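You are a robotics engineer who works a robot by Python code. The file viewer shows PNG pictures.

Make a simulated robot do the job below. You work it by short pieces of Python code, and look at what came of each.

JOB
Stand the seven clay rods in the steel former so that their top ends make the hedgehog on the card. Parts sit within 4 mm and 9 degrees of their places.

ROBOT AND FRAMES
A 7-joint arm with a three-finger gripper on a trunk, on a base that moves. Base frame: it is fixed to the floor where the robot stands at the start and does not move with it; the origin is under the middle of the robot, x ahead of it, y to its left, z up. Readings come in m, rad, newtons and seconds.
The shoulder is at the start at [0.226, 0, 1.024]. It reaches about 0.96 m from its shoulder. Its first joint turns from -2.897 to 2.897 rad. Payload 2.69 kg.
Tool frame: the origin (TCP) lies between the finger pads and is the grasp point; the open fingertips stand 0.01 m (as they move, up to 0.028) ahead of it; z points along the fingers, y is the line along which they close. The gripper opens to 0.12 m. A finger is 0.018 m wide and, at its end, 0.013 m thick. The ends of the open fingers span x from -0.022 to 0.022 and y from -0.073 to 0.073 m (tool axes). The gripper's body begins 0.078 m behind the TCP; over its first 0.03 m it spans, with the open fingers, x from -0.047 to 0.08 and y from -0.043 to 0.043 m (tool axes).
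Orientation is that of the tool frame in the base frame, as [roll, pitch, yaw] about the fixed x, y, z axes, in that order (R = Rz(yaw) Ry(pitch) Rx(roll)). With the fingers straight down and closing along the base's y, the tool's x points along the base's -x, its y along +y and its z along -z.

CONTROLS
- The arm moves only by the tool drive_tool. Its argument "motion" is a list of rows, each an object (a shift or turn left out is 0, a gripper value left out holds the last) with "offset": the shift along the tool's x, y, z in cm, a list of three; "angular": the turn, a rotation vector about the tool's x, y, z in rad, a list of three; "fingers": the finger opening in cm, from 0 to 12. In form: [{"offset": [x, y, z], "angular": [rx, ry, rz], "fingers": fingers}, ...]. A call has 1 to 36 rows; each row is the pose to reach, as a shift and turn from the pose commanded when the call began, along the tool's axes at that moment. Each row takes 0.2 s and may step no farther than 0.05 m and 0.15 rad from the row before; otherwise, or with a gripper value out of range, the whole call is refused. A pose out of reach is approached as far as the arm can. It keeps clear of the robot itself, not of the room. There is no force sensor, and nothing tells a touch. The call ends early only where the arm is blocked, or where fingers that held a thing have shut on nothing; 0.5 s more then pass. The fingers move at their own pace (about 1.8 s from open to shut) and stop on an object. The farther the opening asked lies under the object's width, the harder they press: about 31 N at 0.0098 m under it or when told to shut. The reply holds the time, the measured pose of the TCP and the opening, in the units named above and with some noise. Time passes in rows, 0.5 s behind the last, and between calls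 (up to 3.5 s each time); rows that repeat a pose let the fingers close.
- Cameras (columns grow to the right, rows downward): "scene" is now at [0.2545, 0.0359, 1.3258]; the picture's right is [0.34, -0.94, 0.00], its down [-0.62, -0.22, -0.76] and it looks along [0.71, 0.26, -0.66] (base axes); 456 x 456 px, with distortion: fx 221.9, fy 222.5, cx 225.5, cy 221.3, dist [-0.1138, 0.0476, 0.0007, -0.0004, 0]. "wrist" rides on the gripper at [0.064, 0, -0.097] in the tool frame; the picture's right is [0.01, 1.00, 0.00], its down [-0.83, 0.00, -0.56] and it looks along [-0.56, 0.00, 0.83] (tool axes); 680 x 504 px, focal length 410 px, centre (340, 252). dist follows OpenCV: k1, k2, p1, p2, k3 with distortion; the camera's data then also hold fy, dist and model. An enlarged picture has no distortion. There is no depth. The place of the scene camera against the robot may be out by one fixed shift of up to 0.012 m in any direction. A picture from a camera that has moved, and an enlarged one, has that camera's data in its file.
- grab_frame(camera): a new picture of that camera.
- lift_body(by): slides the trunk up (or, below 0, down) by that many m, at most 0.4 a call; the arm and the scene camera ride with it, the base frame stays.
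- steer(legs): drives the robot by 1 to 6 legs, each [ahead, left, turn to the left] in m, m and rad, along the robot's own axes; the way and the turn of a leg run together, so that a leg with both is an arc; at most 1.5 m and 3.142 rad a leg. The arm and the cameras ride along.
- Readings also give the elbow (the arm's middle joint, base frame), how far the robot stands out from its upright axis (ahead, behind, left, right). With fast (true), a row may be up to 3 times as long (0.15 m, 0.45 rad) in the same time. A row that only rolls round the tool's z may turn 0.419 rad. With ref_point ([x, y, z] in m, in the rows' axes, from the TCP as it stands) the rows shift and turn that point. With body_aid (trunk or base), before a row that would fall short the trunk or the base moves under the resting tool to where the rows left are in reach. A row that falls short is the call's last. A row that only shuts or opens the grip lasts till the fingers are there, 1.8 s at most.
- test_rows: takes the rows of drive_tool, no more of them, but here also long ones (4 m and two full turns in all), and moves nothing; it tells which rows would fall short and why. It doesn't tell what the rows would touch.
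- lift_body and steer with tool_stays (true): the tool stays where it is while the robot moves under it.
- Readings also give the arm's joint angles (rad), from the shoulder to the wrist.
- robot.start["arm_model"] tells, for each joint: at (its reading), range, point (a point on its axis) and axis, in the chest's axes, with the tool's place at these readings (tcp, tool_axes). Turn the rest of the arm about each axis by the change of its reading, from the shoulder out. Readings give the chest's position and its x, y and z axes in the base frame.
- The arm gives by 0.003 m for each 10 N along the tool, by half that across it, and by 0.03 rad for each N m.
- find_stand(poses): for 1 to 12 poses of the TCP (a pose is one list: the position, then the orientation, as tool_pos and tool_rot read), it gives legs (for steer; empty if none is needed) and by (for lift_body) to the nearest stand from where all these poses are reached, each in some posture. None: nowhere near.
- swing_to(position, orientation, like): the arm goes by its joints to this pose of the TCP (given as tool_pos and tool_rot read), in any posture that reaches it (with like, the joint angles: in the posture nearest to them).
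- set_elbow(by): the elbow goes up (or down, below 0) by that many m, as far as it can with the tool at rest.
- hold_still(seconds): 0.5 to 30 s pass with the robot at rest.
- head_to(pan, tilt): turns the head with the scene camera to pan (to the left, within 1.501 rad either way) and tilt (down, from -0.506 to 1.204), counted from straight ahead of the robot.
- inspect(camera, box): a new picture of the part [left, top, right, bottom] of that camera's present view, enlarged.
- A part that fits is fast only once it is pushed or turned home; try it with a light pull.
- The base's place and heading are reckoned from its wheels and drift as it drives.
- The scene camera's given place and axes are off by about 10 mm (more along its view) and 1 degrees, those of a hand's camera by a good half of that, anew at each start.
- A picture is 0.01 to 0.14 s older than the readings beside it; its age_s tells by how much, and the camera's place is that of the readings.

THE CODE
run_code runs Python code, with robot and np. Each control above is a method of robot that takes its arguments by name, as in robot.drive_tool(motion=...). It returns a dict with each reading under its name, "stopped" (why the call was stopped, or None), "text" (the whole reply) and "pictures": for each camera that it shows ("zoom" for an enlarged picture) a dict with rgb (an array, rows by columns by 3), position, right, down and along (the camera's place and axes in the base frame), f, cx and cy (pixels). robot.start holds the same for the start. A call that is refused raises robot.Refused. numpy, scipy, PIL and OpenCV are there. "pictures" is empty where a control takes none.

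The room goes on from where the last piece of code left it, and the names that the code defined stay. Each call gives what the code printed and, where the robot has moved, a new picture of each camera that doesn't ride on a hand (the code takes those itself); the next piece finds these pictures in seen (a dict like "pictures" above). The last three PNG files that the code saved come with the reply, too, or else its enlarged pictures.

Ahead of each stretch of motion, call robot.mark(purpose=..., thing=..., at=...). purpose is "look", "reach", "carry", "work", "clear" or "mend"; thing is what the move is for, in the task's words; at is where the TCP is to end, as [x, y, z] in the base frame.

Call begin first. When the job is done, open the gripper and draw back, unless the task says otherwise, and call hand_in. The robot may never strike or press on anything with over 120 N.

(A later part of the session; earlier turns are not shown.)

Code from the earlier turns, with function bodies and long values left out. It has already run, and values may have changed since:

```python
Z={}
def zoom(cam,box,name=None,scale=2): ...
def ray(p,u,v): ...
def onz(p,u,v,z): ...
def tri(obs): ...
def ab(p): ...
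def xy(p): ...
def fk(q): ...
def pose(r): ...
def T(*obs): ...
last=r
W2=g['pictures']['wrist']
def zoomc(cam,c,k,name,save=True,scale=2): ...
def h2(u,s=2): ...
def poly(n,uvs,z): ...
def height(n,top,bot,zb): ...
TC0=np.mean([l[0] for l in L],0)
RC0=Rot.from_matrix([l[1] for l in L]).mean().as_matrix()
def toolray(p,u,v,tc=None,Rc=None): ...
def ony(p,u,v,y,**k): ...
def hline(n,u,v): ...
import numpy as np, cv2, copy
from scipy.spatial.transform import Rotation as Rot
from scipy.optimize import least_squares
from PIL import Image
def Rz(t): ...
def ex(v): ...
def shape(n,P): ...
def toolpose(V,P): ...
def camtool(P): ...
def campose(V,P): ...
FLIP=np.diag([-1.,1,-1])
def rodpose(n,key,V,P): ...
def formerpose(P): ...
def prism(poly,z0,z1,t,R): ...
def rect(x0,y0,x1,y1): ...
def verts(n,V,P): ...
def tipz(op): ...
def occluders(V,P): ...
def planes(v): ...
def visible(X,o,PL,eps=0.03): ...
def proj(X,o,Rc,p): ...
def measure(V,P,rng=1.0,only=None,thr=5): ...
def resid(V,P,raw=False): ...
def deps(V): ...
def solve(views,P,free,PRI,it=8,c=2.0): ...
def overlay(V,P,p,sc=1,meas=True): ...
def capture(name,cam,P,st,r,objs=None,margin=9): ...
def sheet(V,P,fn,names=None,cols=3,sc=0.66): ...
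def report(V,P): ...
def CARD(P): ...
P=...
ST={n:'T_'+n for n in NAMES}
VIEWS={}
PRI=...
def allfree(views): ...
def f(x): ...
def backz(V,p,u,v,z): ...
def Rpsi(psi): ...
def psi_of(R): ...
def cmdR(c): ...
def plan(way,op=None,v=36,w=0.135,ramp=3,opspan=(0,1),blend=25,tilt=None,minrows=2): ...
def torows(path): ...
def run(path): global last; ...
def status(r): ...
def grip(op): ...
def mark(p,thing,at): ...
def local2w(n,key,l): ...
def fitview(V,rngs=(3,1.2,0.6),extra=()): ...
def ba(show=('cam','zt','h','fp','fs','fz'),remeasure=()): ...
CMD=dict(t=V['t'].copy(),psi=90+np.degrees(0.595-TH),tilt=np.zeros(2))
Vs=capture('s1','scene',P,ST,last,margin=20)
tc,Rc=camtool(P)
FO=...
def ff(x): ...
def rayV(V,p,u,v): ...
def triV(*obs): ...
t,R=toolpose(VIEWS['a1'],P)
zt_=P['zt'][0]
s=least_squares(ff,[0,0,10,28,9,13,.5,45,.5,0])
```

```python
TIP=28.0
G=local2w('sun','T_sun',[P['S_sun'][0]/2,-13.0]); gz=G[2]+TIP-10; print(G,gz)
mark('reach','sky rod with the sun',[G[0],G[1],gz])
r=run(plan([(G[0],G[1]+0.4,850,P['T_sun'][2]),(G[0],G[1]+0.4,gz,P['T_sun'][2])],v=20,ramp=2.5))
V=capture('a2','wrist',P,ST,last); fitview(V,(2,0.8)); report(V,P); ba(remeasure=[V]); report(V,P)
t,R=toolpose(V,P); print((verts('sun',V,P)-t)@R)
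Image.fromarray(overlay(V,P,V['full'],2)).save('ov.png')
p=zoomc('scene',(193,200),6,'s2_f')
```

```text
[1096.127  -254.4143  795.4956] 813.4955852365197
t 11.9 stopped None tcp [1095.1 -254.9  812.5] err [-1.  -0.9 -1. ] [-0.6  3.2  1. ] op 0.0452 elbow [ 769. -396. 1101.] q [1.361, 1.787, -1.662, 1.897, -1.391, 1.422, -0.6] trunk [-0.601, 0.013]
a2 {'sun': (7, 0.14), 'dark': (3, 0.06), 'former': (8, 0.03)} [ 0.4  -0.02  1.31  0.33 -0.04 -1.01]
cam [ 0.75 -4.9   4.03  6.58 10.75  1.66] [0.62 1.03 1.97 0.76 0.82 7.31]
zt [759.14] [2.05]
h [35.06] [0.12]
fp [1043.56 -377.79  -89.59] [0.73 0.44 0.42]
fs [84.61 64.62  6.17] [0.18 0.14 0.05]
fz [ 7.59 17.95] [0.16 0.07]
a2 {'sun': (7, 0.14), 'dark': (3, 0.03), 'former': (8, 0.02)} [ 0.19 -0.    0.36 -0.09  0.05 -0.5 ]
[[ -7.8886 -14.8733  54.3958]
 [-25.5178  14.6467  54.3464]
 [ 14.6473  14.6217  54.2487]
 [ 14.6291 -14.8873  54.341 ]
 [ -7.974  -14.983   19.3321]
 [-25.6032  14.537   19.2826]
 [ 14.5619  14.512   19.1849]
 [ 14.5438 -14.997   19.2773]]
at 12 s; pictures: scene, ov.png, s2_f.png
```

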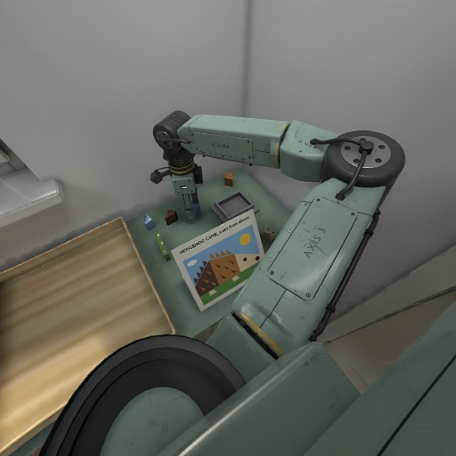

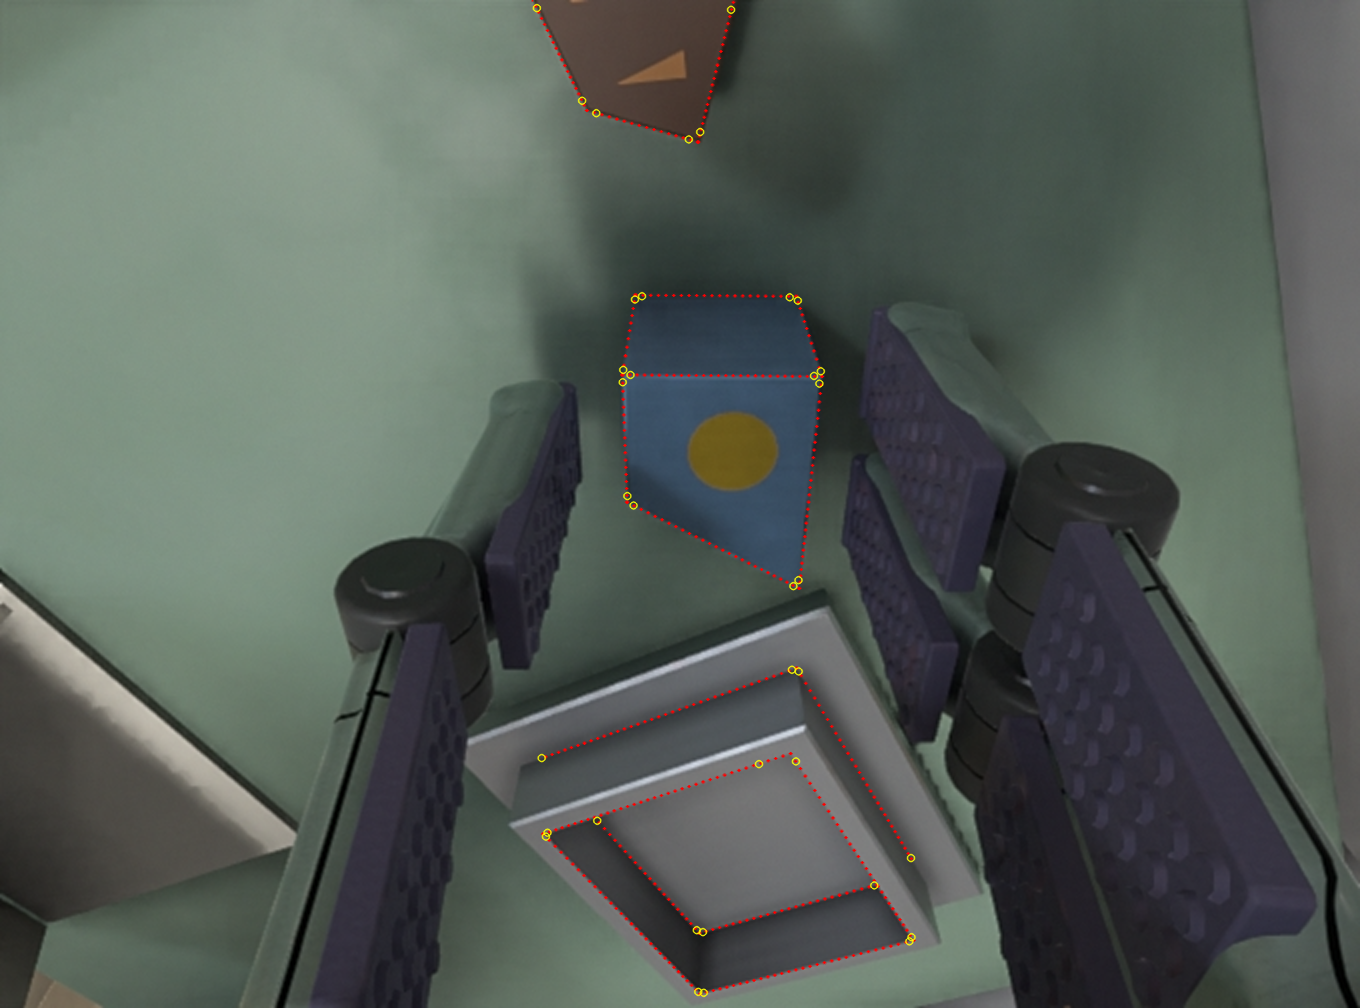

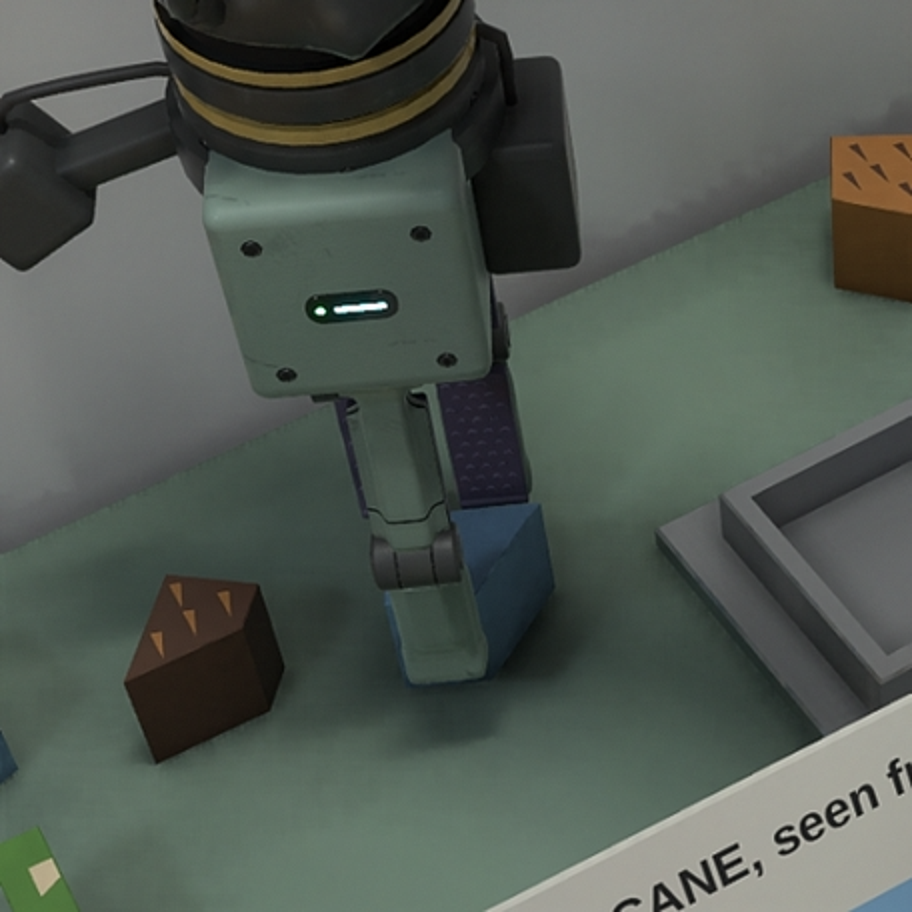

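```python
def heldinit(n,V,key):
    t,R=toolpose(V,P); t0,R0=rodpose(n,V['st'][n],V,P); c=t0+R0@np.r_[shape(n,P).mean(0),P['h'][0]]
    Rl=FLIP@R.T@R0; yaw=np.arctan2(Rl[1,0],Rl[0,0]); rv=Rot.from_matrix(Rl@Rz(-yaw)).as_rotvec()
    P[key]=np.r_[FLIP@R.T@(c-t),np.degrees([yaw,rv[0],rv[1]])]; PRI[key]=(P[key].copy(),np.array([3,3,3,5,3,3.])); ST[n]=key
heldinit('sun',VIEWS['a2'],'H_sun0'); print(P['H_sun0'])
r=grip(25.5)
V=capture('a3','wrist',P,ST,last); fitview(V,(2,0.8,0.5),extra=['H_sun0']); report(V,P); ba(remeasure=[V],show=('cam','zt','H_sun0')); report(V,P)
Image.fromarray(overlay(V,P,V['full'],2)).save('ov.png')
for n in ('a0','a1','a2','a3'):
    V_=VIEWS[n]; print(n,V_['read'][0].round(2),(2*V_['t']-V_['read'][0]).round(2),toolpose(V_,P)[0].round(2),V_['full']['age_s'])
```

```text
[  1.1179  -0.2328 -19.2692  90.0352   0.1792   0.1395]
t 12.6 stopped None tcp [1095.2 -254.9  812.5] err [-0.9 -0.8 -1. ] [-0.6  3.2  1. ] op 0.0298 elbow [ 769. -396. 1101.] q [1.36, 1.787, -1.66, 1.897, -1.391, 1.422, -0.599] trunk [-0.601, 0.013]
a3 {'sun': (6, 0.05), 'dark': (3, 0.03), 'former': (8, 0.02)} [ 0.04 -0.08  0.03 -0.34 -0.17 -0.67]
cam [ 0.77 -4.87  4.13  6.53 10.71  1.84] [0.58 1.   1.65 0.71 0.73 7.1 ]
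zt [759.] [1.7]
H_sun0 [  1.01  -0.31 -19.03  90.17   0.28  -0.11] [0.57 0.57 1.66 0.45 0.18 0.2 ]
a3 {'sun': (6, 0.04), 'dark': (3, 0.02), 'former': (8, 0.02)} [ 0.03 -0.05  0.03 -0.12 -0.01 -0.42]
a0 [ 934.01 -219.16 1072.1 ] [ 934.37 -219.45 1072.32] [ 934.2  -219.29 1072.47] 0.043
a1 [1100.29 -256.97  895.3 ] [1100.96 -257.21  896.07] [1100.4  -257.08  895.06] 0.052
a2 [1095.12 -254.94  812.5 ] [1096.42 -256.28  813.72] [1095.95 -255.59  813.45] 0.034
a3 [1095.18 -254.86  812.5 ] [1096.47 -256.19  813.81] [1095.86 -255.57  813.18] 0.051
at 13 s; pictures: scene, ov.png
```

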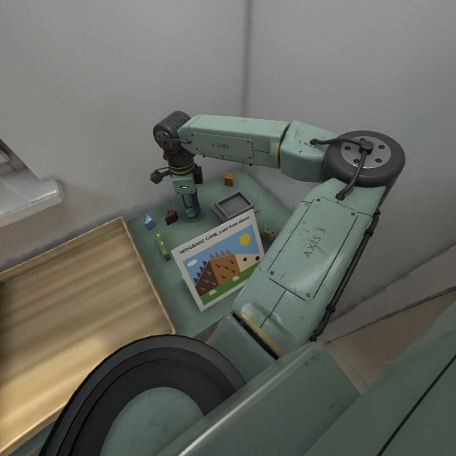

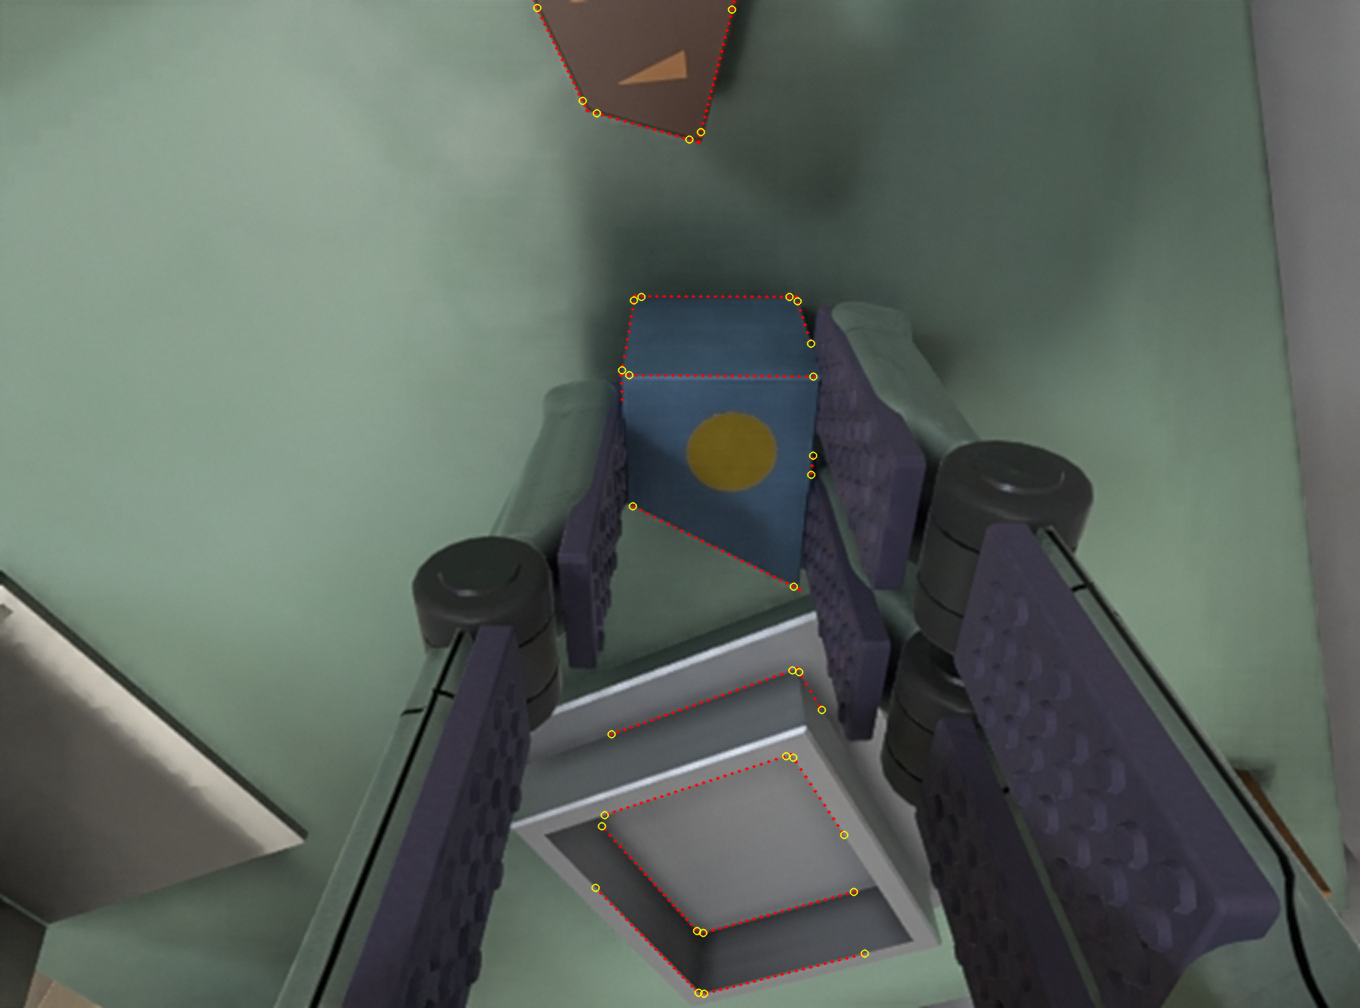

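```python
TC0n=np.array([0.0641,-0.0003,-0.0968]); P['cam'][:3]+=(TC0-TC0n)*1000; PRI['cam'][0][:3]+=(TC0-TC0n)*1000; TC0=TC0n
for V_ in VIEWS.values():
    if V_['cam']=='wrist':
        o,Rc=V_['camread']; V_['t']=(V_['read'][0]+o-Rc@RC0.T@TC0*1000)/2
def informer(n,V=None):
    t,R=formerpose(P); return (verts(n,V or dict(st=ST),P)-t)@R
def target_tool(n,org,dz=0,yaw=0):
    """tool pose that puts the held rod's local origin at org (former frame), upright"""
    tf,Rf=formerpose(P); Vd=dict(name='-',t=np.zeros(3),R=np.eye(3)); th,Rh=rodpose(n,ST[n],Vd,P)
    Rt=Rf@Rz(np.radians(yaw))@Rh.T; return tf+Rf@np.r_[org,dz]-Rt@th,Rt
def near(a,ref): return a+360*np.round((ref-a)/360)
ba(show=('cam','zt','fp','H_sun0'))
Wf,Hf=P['fs'][:2]
t,R=target_tool('sun',[Wf-P['S_sun'][0]-1.5,Hf-1.5],dz=25); ps=near(psi_of(R),-90); print(t,ps)
mark('carry','sky rod with the sun',t-[0,0,25])
c=CMD['t']
r=run(plan([(c[0],c[1],c[2]+58,CMD['psi']),(t[0],t[1],t[2]+28,ps),(*t,ps)],v=28,blend=22))
P['H_sun1']=P['H_sun0'].copy(); PRI['H_sun1']=PRI['H_sun0']; ST['sun']='H_sun1'
V=capture('a4','wrist',P,ST,last); fitview(V,(3,1,0.5),extra=['H_sun1']); report(V,P); ba(remeasure=[V],show=('cam','zt','fp','fs','fz','h','H_sun1')); report(V,P)
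print(informer('sun',V))
Image.fromarray(overlay(V,P,V['full'],2)).save('ov.png')
```

```text
cam [ 0.86 -5.37  4.28  6.52 10.71  1.02] [0.58 1.   1.65 0.71 0.73 7.1 ]
zt [758.93] [1.7]
fp [1043.63 -377.75  -89.55] [0.71 0.42 0.41]
H_sun0 [  1.    -0.   -19.02  90.21   0.29  -0.11] [0.57 0.57 1.66 0.45 0.18 0.2 ]
[1059.9458 -403.7663  845.5943] -89.75737424276772
t 15.9 stopped None tcp [1061.4 -403.3  847.9] err [1.5 0.4 2.3] [ 1.6 -3.   2.9] op 0.0298 elbow [ 700. -402. 1126.] q [1.548, 1.874, -1.691, 1.688, -1.278, 1.421, 0.079] trunk [-0.601, 0.013]
a4 {'sun': (5, 0.07), 'head': (9, 0.08), 'mid': (9, 0.21), 'former': (6, 0.04)} [ 0.45 -0.12 -0.25 -0.16  0.36 -0.91]
cam [ 0.68 -5.09  4.27  6.41 10.86  3.99] [0.54 0.82 1.45 0.61 0.6  5.52]
zt [758.88] [1.49]
fp [1043.25 -377.75  -89.71] [0.51 0.38 0.32]
fs [84.58 64.58  6.17] [0.15 0.12 0.04]
fz [ 7.75 17.94] [0.11 0.06]
h [35.19] [0.1]
H_sun1 [  1.8    0.11 -19.39  90.03   0.33   0.94] [0.53 0.48 1.46 0.37 0.2  0.21]
a4 {'sun': (5, 0.07), 'head': (9, 0.06), 'mid': (9, 0.17), 'former': (6, 0.04)} [ 0.14 -0.06 -0.18 -0.07  0.08 -0.37]
[[54.1383 41.7135 26.0946]
 [83.694  24.0925 25.9012]
 [83.6504 64.2183 26.6368]
 [54.1139 64.1887 26.5066]
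 [53.9838 41.0684 61.2775]
 [83.5395 23.4473 61.0841]
 [83.496  63.5732 61.8197]
 [53.9594 63.5435 61.6895]]
at 16 s; pictures: scene, ov.png
```

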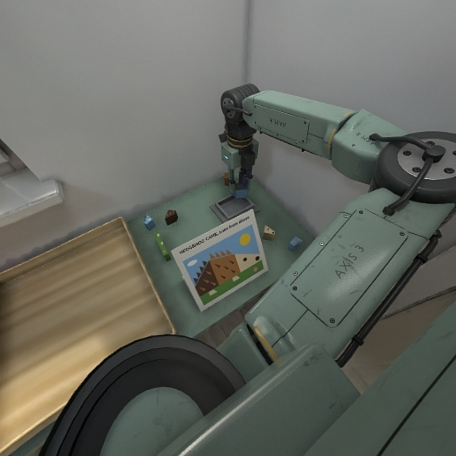

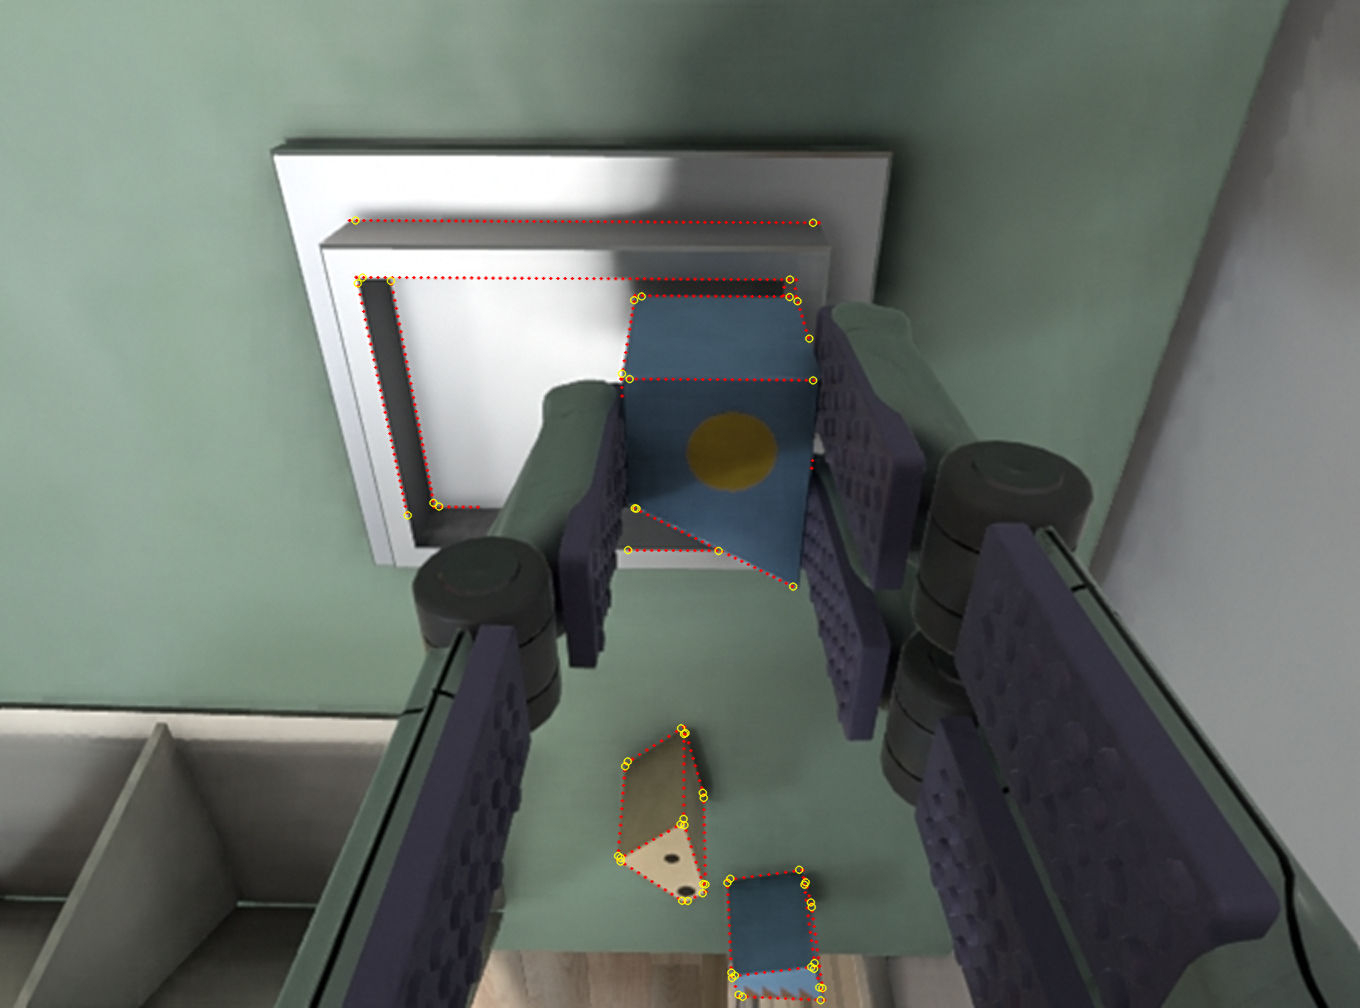

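```python
p=zoomc('wrist',(335,180),6,'ch1',save=False); p2=zoomc('wrist',(385,268),6,'ch2',save=False); p3=zoomc('wrist',(400,150),6,'ch3',save=False); p4=zoomc('wrist',(190,135),6,'ch4',save=False)
Image.fromarray(np.vstack([np.hstack([overlay(V,P,p,meas=False),overlay(V,P,p2,meas=False)]),np.hstack([overlay(V,P,p3,meas=False),overlay(V,P,p4,meas=False)])])).save('ch.png')
Vs=capture('s4','scene',P,ST,last,margin=20); 
Image.fromarray(overlay(Vs,P,dict(Vs['pics'])['former'],3)).save('ovs.png')
for n in ('a0','a1','a2','a3','a4'):
    V_=VIEWS[n]; tp=toolpose(V_,P)[0]; print(n,(V_['read'][0]-tp).round(2),(2*V_['t']-V_['read'][0]-tp).round(2),None if V_['cmd'] is None else (V_['cmd']['t']-tp).round(2))
```

```text
a0 [-0.17  0.41 -0.3 ] [ 0.09 -0.65 -0.23] None
a1 [ 0.27 -0.08  0.26] [0.3  0.11 0.89] [ 0.49  0.81 -0.04]
a2 [-0.46  0.44 -0.94] [ 0.2  -0.47  0.13] [0.55 1.37 0.06]
a3 [-0.3   0.51 -0.67] [ 0.35 -0.4   0.49] [0.64 1.36 0.32]
a4 [0.64 0.69 0.42] [-0.91 -0.57 -0.05] [-0.82  0.27 -1.89]
at 16 s; pictures: ch.png, ovs.png
```

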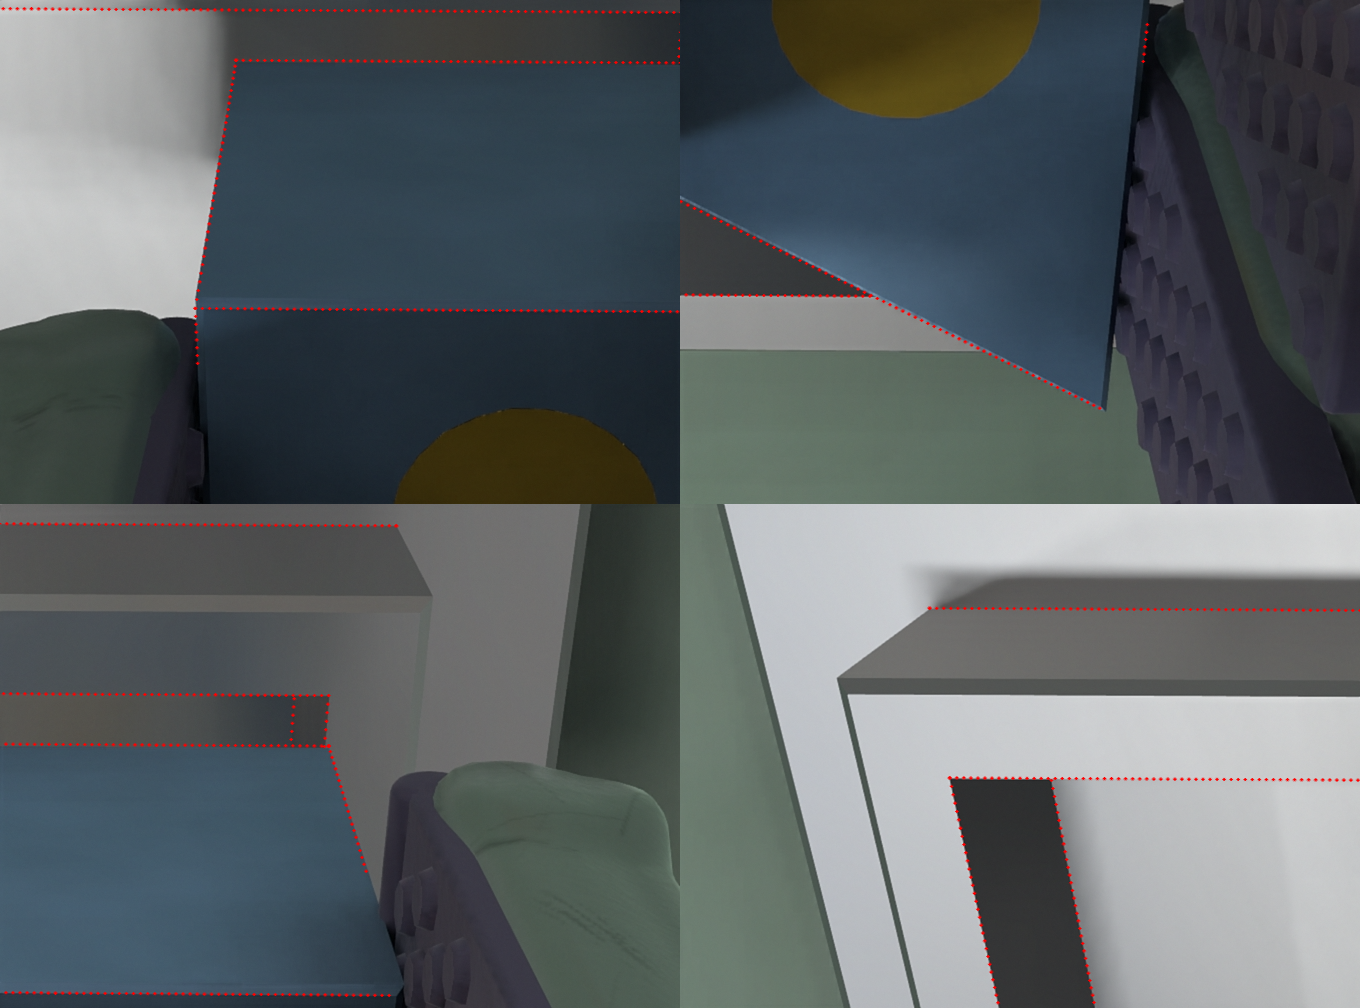

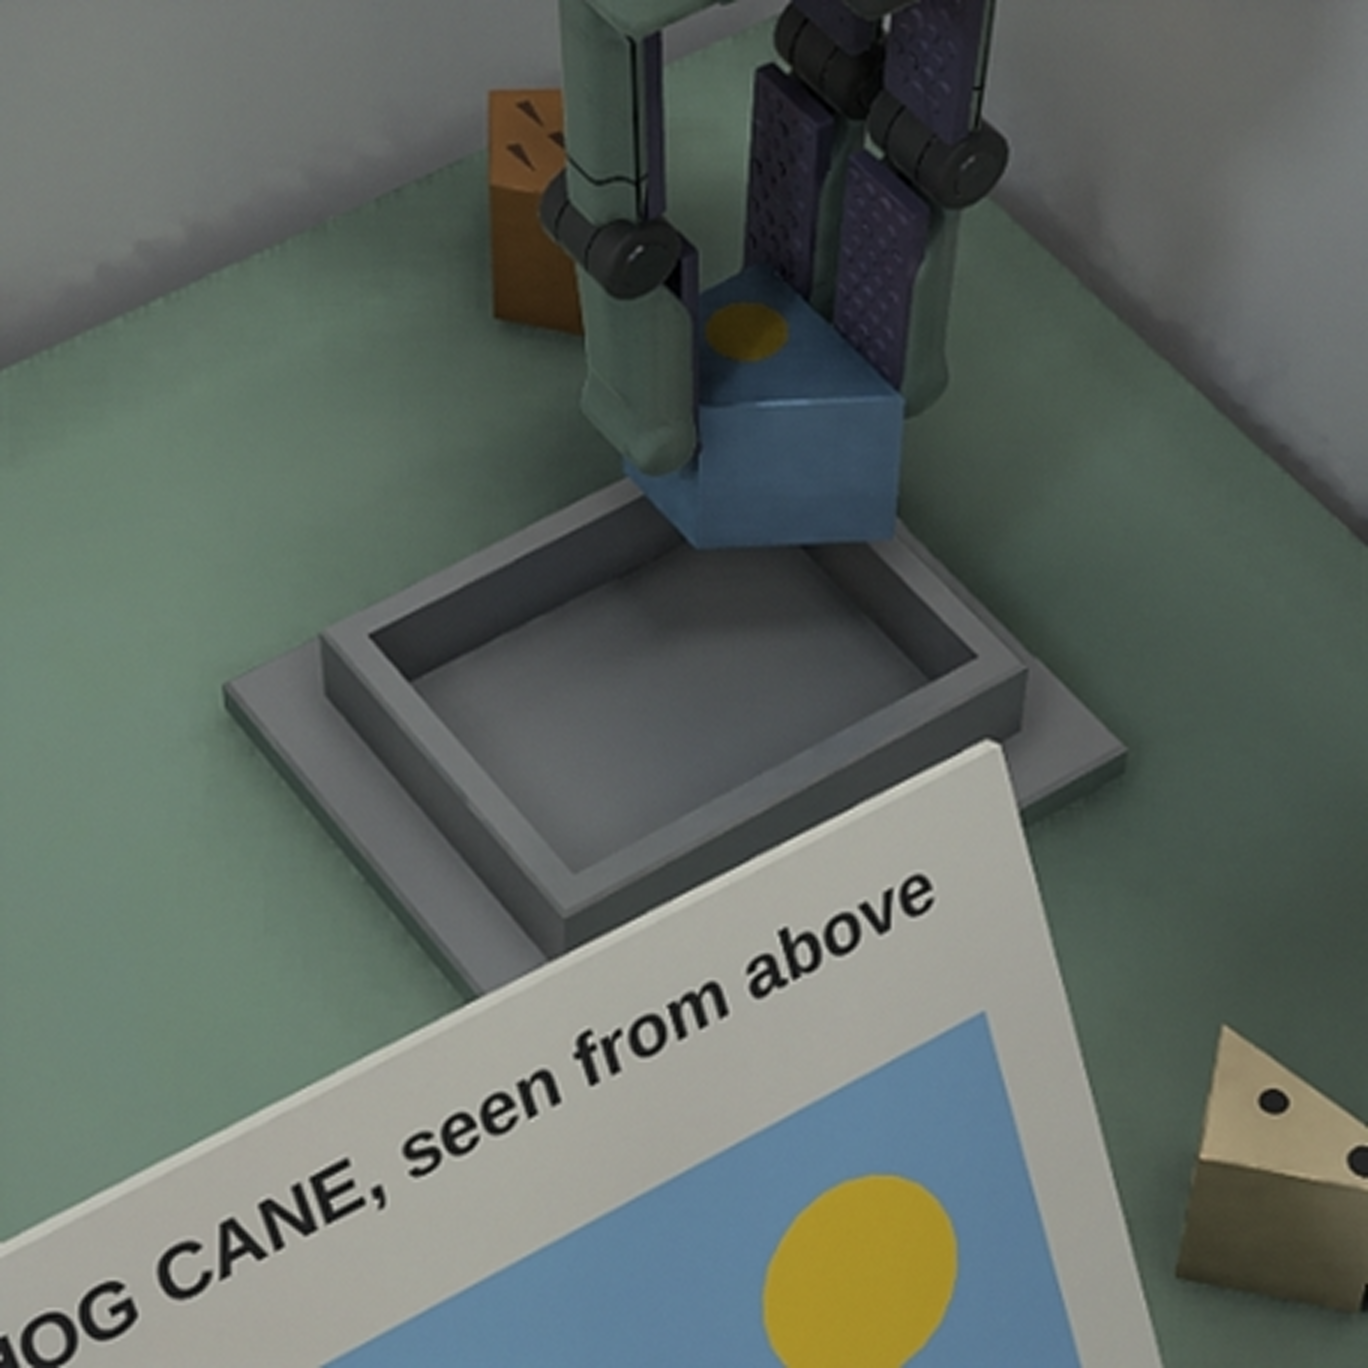

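```python
lib=open('lib.py').read()
a=lib.index('def verts(');b=lib.index('def tipz')
lib=lib[:a]+r'''
def inset(p,c):
    e=np.roll(p,-1,0)-p; e/=np.linalg.norm(e,axis=1)[:,None]; n=np.c_[-e[:,1],e[:,0]]; m=np.roll(n,1,0)
    return p+c*(n+m)/(1+(n*m).sum(1))[:,None]
def ring(poly,z,t,R): return np.c_[poly,np.full(4,z)]@R.T+t
def verts(n,V,P):
    if n=='former':
        t,R=formerpose(P); W,H,k=P['fs']; hw=P['fz'][1]; m,c=P['fc']; rr=lambda k:rect(-k,-k,W+k,H+k)
        return np.r_[prism(rr(0),0,hw,t,R),prism(rr(k),0,hw-c,t,R),ring(rr(k-c),hw,t,R),ring(rr(m),-c,t,R),ring(rr(m-c),0,t,R)]
    t,R=rodpose(n,V['st'][n],V,P); s=shape(n,P); c=P['rc'][0]
    return np.r_[prism(s,0,P['h'][0],t,R),ring(inset(s,c),P['h'][0]+c,t,R)]
def loop(k): return [(k+i,k+(i+1)%4) for i in range(4)]
E_ROD=loop(0)+loop(4)+[(i,i+4) for i in range(4)]
E_FOR=loop(0)+loop(4)+loop(8)+loop(12)+loop(20)
'''+lib[b:]
lib=lib.replace("O=[verts(n,V,P) for n in V['st']]","O=[verts(n,V,P)[:8] for n in V['st']]")
lib=lib.replace("'zt','h','fz','fp','fs',","'zt','h','fz','fp','fs','fc','rc',")
lib=lib.replace("            M.append((n,i,j,rays*z.mean(),sg,e))",r'''            if (n=='former' and e>=12) or (n!='former' and 4<=e<8):
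                tw=proj(v[[i+4,j+4]],o,Rc,p)[0]; ta=(tw-uv[0])@d/ln; to=(tw-uv[0])@nn; dl=to[0]+(to[1]-to[0])*(al-ta[0])/(ta[1]-ta[0]); dm=abs(dl).mean()
                if dm>=3.2:
                    sco=[]
                    for sgn in (1,-1):
                        rr=np.arange(-3,3.01,0.5); Q=uv[ws][:,None]+((np.polyval(cf,al)+sgn*dl)[ws][:,None]+rr[None])[...,None]*nn-0.5
                        pf=np.mean([np.stack([map_coordinates(img[...,c],[Q[...,1]+a*d[1],Q[...,0]+a*d[0]],order=1,mode='nearest') for c in range(3)],-1) for a in (-3,-2,-1,0,1,2,3)],0)
                        gg=np.linalg.norm(np.median(pf[:,4:]-pf[:,:-4],axis=0),axis=1); h_=3 if dm>7 else 1
                        sco.append(gg[4-h_:5+h_].max())
                    if sco[1]>sco[0]: i,j=i+4,j+4
                    if max(sco)<1.6*min(sco)+0.7 or dm<5: AMB=True
                    else: AMB=False
                    if AMB:
                        i,j=EE[e]; sg=np.hypot(sg,0.25*dm/k)
                        if abs(np.polyval(cf,al)-dl).mean()<abs(np.polyval(cf,al)).mean(): i,j=i+4,j+4
                else: sg=np.hypot(sg,0.4*dm/k)
            M.append((n,i,j,rays*z.mean(),sg,e))''')
open('lib.py','w').write(lib); exec(lib)
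def CARD(P):
    f=np.array([[819,-336,762],[824,-132,762],[914,-133,924],[909,-337,923.]])
    return np.r_[f,f+[7,0,-3]]
t,R=formerpose(P); V=VIEWS['a4']
print((backz(V,V['full'],272/2,151/2,t[2]-0.9)-t)@R)
P['fc']=np.array([20.,0.85]);P['rc']=np.array([0.45]);PRI['fc']=(P['fc'].copy(),np.array([1,.2]));PRI['rc']=(P['rc'].copy(),0.05)
for V_ in VIEWS.values():
    if V_['cam']=='wrist': PRI['V_'+V_['name']]=(np.zeros(6),np.array([.4,.4,.4,.8,.8,.8]))
P['H_sun1']=P['H_sun0'].copy()
for V_ in VIEWS.values(): measure(V_,P,1.3)
ba(remeasure=list(VIEWS.values()),show=('cam','zt','fp','fs','fz','fc','rc','h','H_sun0','H_sun1','S_sun','S_head','S_mid'))
for V_ in VIEWS.values(): report(V_,P)
print(informer('sun',V)[:8])
```

```text
[-19.1198  83.9248  -0.9   ]
cam [ 0.79 -5.25  4.41  6.02 10.44  3.64] [0.57 0.85 1.45 0.6  0.62 5.73]
zt [758.93] [1.5]
fp [1043.29 -377.74  -89.7 ] [0.54 0.41 0.33]
fs [84.66 64.62  6.05] [0.17 0.13 0.03]
fz [ 7.5  18.09] [0.11 0.05]
fc [19.49  1.11] [0.06 0.05]
rc [0.42] [0.04]
h [35.16] [0.1]
H_sun0 [  1.09   0.04 -19.03  90.21   0.29  -0.24] [0.57 0.51 1.47 0.41 0.19 0.28]
H_sun1 [  1.13   0.06 -19.04  90.08   0.2   -0.17] [0.57 0.51 1.47 0.41 0.19 0.28]
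S_sun [29.51 22.52 40.2 ] [0.08 0.08 0.11]
S_head [29.54 26.31  8.62] [0.1  0.11 0.1 ]
S_mid [28.48 13.78 22.65] [0.08 0.15 0.16]
a0 {'sun': (9, 0.08), 'cloud': (9, 0.04), 'dark': (8, 0.12), 'head': (7, 0.05), 'body': (4, 0.05), 'grass': (8, 0.06), 'former': (13, 0.09)} [ 0.03  0.12  0.29 -0.18 -0.13  1.07]
s0 {'sun': (9, 0.14), 'cloud': (6, 0.14), 'dark': (9, 0.09), 'head': (4, 0.11), 'mid': (9, 0.54), 'body': (7, 0.18), 'grass': (7, 0.16), 'former': (12, 0.31)} [-0.05 -0.05 -0.06 -0.02  0.03  0.18]
a1 {'sun': (7, 0.08), 'dark': (3, 0.02), 'former': (13, 0.07)} [-0.28  0.03 -0.62  0.39 -0.15 -0.24]
s1 {'sun': (9, 0.2), 'cloud': (6, 0.11), 'dark': (9, 0.13), 'head': (4, 0.2), 'body': (7, 0.14), 'grass': (7, 0.16), 'former': (13, 0.15)} [ 0.05  0.04  0.05  0.08 -0.03 -0.15]
a2 {'sun': (7, 0.16), 'dark': (3, 0.01), 'former': (12, 0.05)} [ 0.13 -0.02  0.39  0.07 -0.03 -0.19]
a3 {'sun': (5, 0.05), 'dark': (3, 0.01), 'former': (11, 0.05)} [-0.02 -0.07  0.07 -0.09 -0.   -0.13]
a4 {'sun': (5, 0.03), 'head': (9, 0.06), 'mid': (9, 0.09), 'former': (8, 0.16)} [ 0.13 -0.05 -0.14 -0.14  0.21 -0.54]
s4 {} [0. 0. 0. 0. 0. 0.]
[[54.0826 41.642  26.8662]
 [83.6255 24.0062 26.9531]
 [83.5577 64.2077 26.9039]
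 [54.0446 64.1578 26.8386]
 [54.0048 41.6849 62.0296]
 [83.5477 24.0491 62.1165]
 [83.4799 64.2506 62.0673]
 [53.9668 64.2007 62.0021]]
at 16 s; pictures: none, as the robot has not moved
```

```python
def fmove(dX,dY,dZ,dpsi=0):
    return (*(CMD['t']+formerpose(P)[1]@np.array([dX,dY,dZ])),CMD['psi']+dpsi)
HN=[1]
def look(name,held=None,new=(),rngs=(2.5,1.0),img=True,full=False):
    ex_=list(new)
    if held:
        HN[0]+=1; k='H_%s%d'%(held,HN[0]); P[k]=P[ST[held]].copy(); PRI[k]=(P[k].copy(),np.array([1.5,1.5,1.5,3,1.5,1.5])); ST[held]=k; ex_.append(k)
    V=capture(name,'wrist',P,ST,last); fitview(V,rngs,extra=ex_); measure(V,P,0.6)
    if full: ba(show=['cam','zt','fp']+ex_)
    else:
        sd=solve([V],P,['V_'+name]+ex_,PRI)
        for k in ex_: print(k,P[k].round(2),sd[k].round(2))
    report(V,P); t,R=toolpose(V,P); print('vision - cmd',(t-CMD['t']).round(2),(Rot.from_matrix(R@cmdR(CMD).T).as_rotvec()*1e3).round(1))
    if img: Image.fromarray(overlay(V,P,V['full'],2)).save('ov.png')
    return V
r=run(plan([fmove(-0.2,-0.9,-6),fmove(-0.2,-0.9,-14),fmove(0.2,-0.4,-24)],v=8,ramp=2,blend=4))
V=look('a5','sun'); print(informer('sun',V)[:8].round(2))
```

```text
t 17.3 stopped None tcp [1060.  -403.6  823.1] err [0.5 0.4 1.5] [ 1.6 -3.   2.9] op 0.0298 elbow [ 701. -403. 1115.] q [1.543, 1.843, -1.726, 1.698, -1.312, 1.386, 0.087] trunk [-0.601, 0.013]
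H_sun2 [  1.18  -0.09 -19.34  89.61   0.33  -0.04] [0.19 0.1  0.32 0.34 0.32 0.49]
a5 {'sun': (4, 0.05), 'head': (9, 0.07), 'mid': (5, 0.11), 'former': (11, 0.1)} [ 0.35 -0.37 -0.   -0.3   0.02  0.27]
vision - cmd [1.13 0.07 1.11] [ 1.2 -1.4  1.9]
[[53.83 41.68  1.69]
 [83.24 23.82  1.82]
 [83.48 64.02  1.84]
 [53.96 64.19  1.71]
 [53.67 41.65 36.86]
 [83.07 23.79 36.98]
 [83.32 63.99 37.01]
 [53.8  64.17 36.87]]
at 17 s; pictures: scene, ov.png
```

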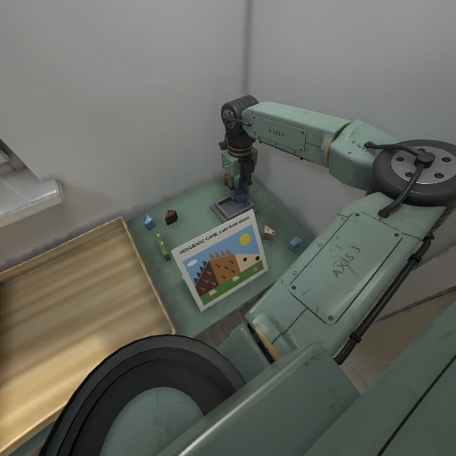

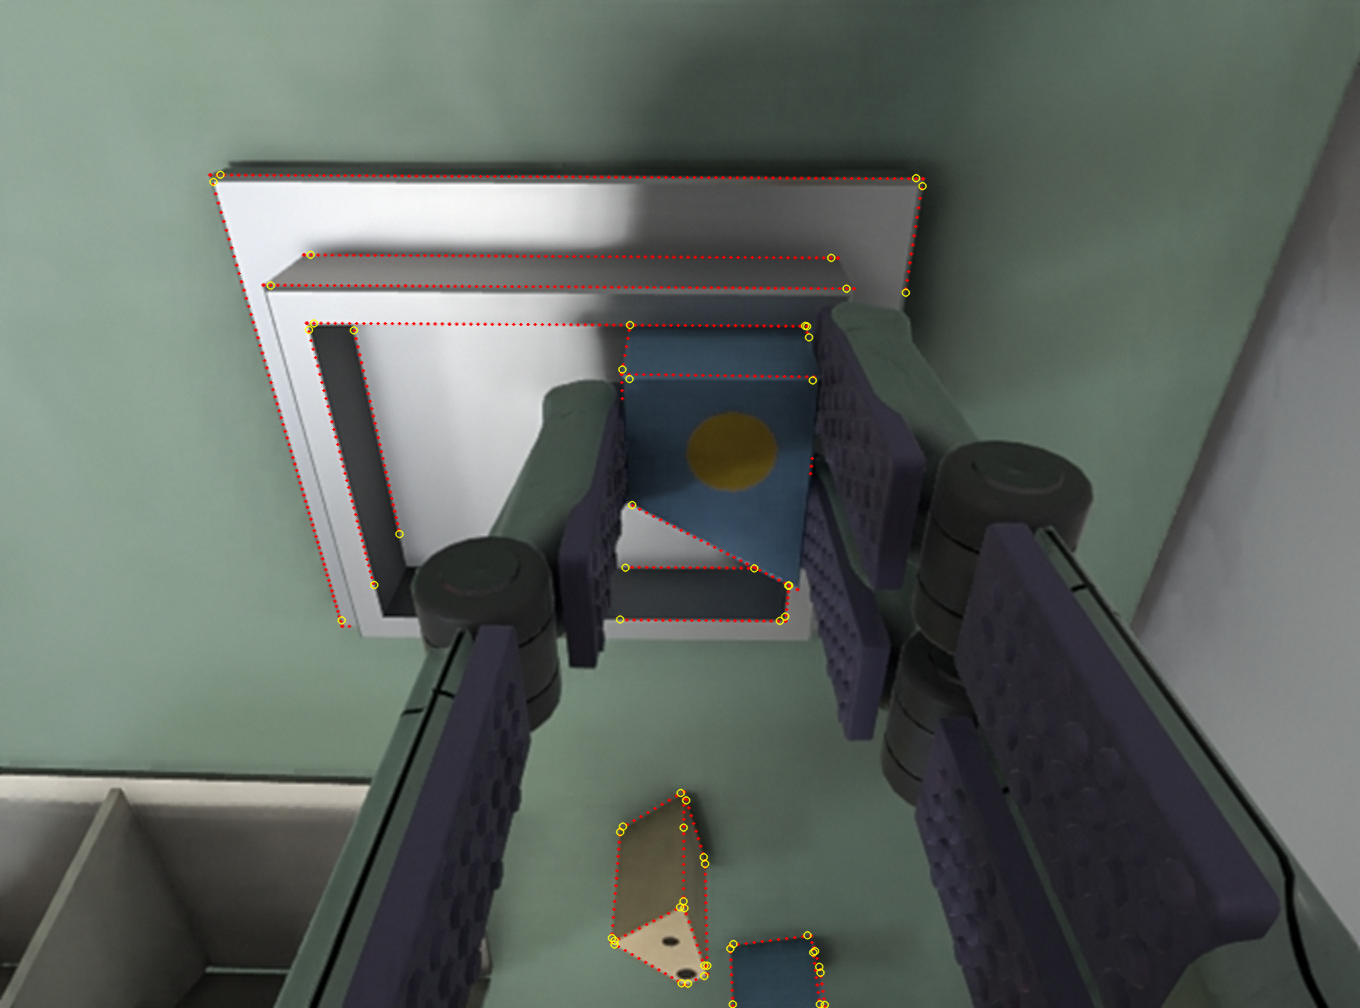

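```python
V['st']['sun']='H_sun1'; ST['sun']='H_sun1'; solve([V],P,['V_a5'],PRI); print(informer('sun',V)[:4].round(2))
r=run(plan([fmove(1.05,0.4,-1.9)],v=2,ramp=1.5))
V=look('a6'); print(informer('sun',V)[:4].round(2))
```

```text
[[53.95 41.52  2.05]
 [83.51 23.91  2.14]
 [83.42 64.11  2.08]
 [53.9  64.04  2.01]]
t 18.0 stopped None tcp [1059.3 -403.3  821.9] err [-0.6  1.7  2.2] [ 1.6 -3.   2.9] op 0.0298 elbow [ 701. -403. 1113.] q [1.545, 1.841, -1.728, 1.696, -1.316, 1.384, 0.086] trunk [-0.601, 0.013]
a6 {'sun': (4, 0.08), 'head': (9, 0.08), 'mid': (5, 0.12), 'former': (11, 0.09)} [ 0.29 -0.65 -0.14 -0.31  0.32 -0.25]
vision - cmd [0.13 0.28 1.53] [ 1.7 -1.7  2. ]
[[54.77 40.95  0.57]
 [84.33 23.33  0.65]
 [84.23 63.54  0.6 ]
 [54.72 63.46  0.54]]
at 18 s; pictures: scene, ov.png
```

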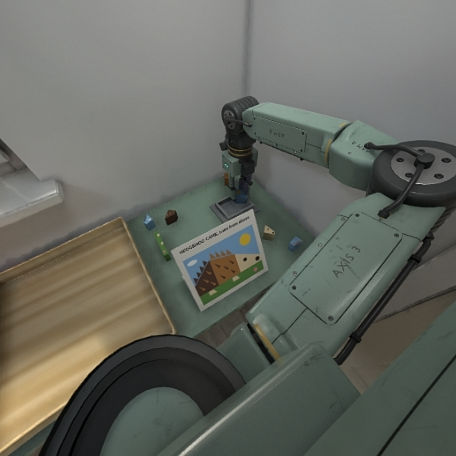

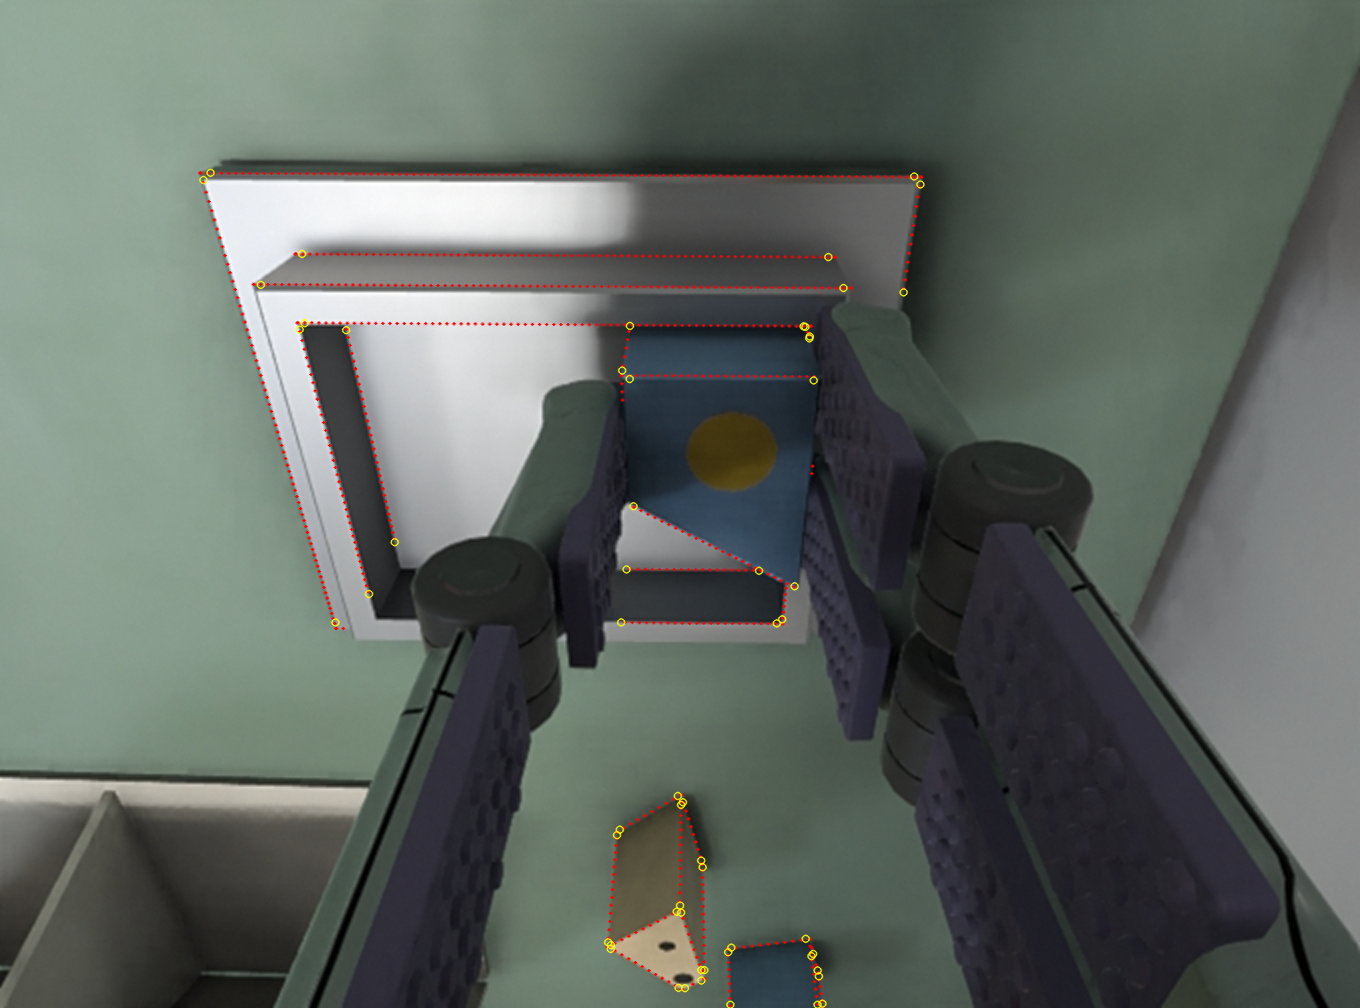

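```python
r=run(plan([fmove(0.15,1.15,-0.4)],v=2,ramp=1.5))
V=look('a7',img=False); print(informer('sun',V)[:4].round(2))
```

```text
t 18.5 stopped None tcp [1059.6 -403.5  821.8] err [-1.5  1.6  2.5] [3.6 2.  3.9] op 0.0298 elbow [ 702. -407. 1115.] q [1.541, 1.84, -1.73, 1.691, -1.312, 1.389, 0.082] trunk [-0.601, 0.013]
a7 {'sun': (4, 0.07), 'head': (9, 0.08), 'mid': (5, 0.1), 'former': (11, 0.13)} [ 0.57 -0.42 -0.74 -0.24 -0.63 -0.49]
vision - cmd [-0.79  0.29  1.87] [3.4 1.9 2.3]
[[54.81 40.98  0.56]
 [84.37 23.38  0.65]
 [84.26 63.58  0.45]
 [54.75 63.5   0.45]]
at 19 s; pictures: scene, 124_zoom.png, 125_zoom.png, 126_zoom.png
```

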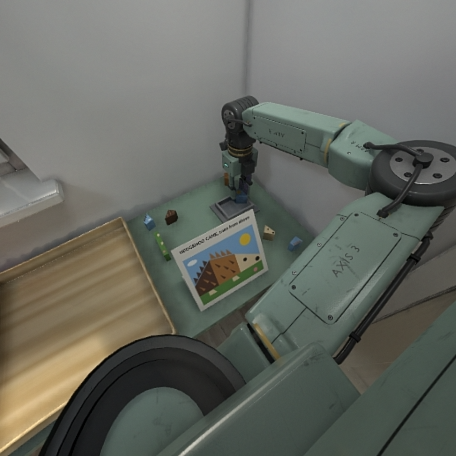

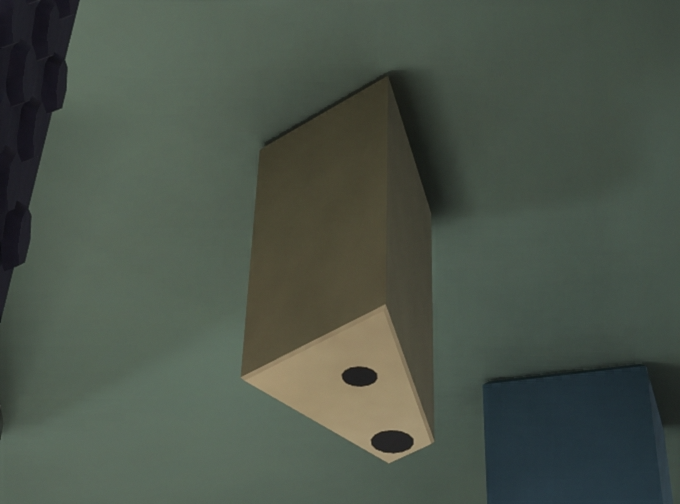

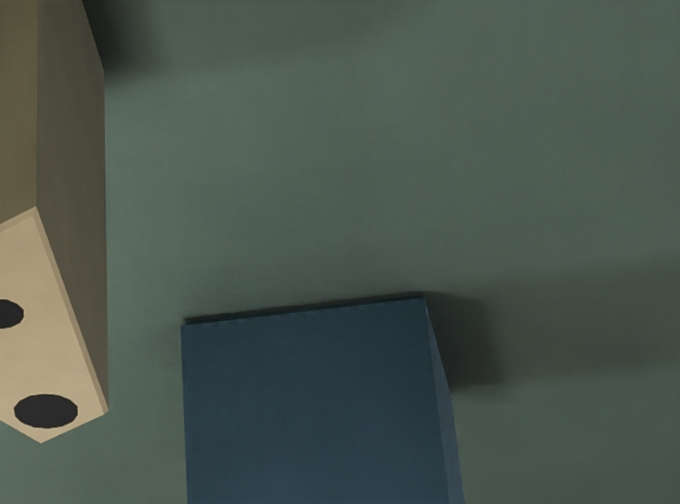

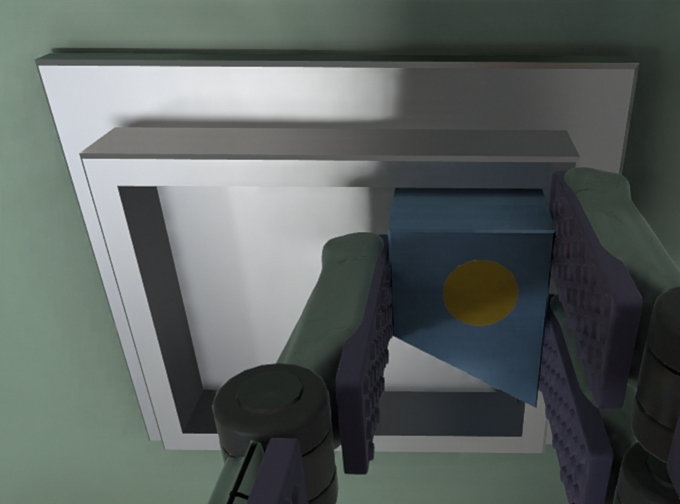

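```python
lib=open('lib.py').read()
lib=lib.replace("z=P['zt'][0]+(P['fz'][0] if key.startswith('F_') else 0)","z=P['zt'][0]+P['rc'][0]+(P['fz'][0] if key.startswith('F_') else 0)")
open('lib.py','w').write(lib); exec(lib)
P['zt']-=0.42; P['fz'][0]+=0.42
r=run(plan([fmove(0.0,0.3,1.0)],v=2,ramp=1.5))
V=look('a8',img=False); print(informer('sun',V)[:4].round(2))
Image.fromarray(overlay(V,P,dict(V['pics'])['former'],1)).save('ov.png')
```

```text
t 19.1 stopped None tcp [1059.5 -403.4  821.9] err [-1.9  1.8  1.6] [2.6 0.  3.9] op 0.0298 elbow [ 702. -407. 1115.] q [1.543, 1.841, -1.73, 1.693, -1.314, 1.388, 0.084] trunk [-0.601, 0.013]
a8 {'sun': (4, 0.08), 'head': (9, 0.07), 'mid': (5, 0.12), 'former': (11, 0.1)} [ 0.27 -1.18 -0.5  -0.35  0.46 -0.37]
vision - cmd [-1.01  0.28  0.98] [2.8 0.9 2.4]
[[54.86 41.11  0.65]
 [84.42 23.51  0.74]
 [84.31 63.71  0.59]
 [54.79 63.62  0.57]]
at 19 s; pictures: scene, ov.png
```

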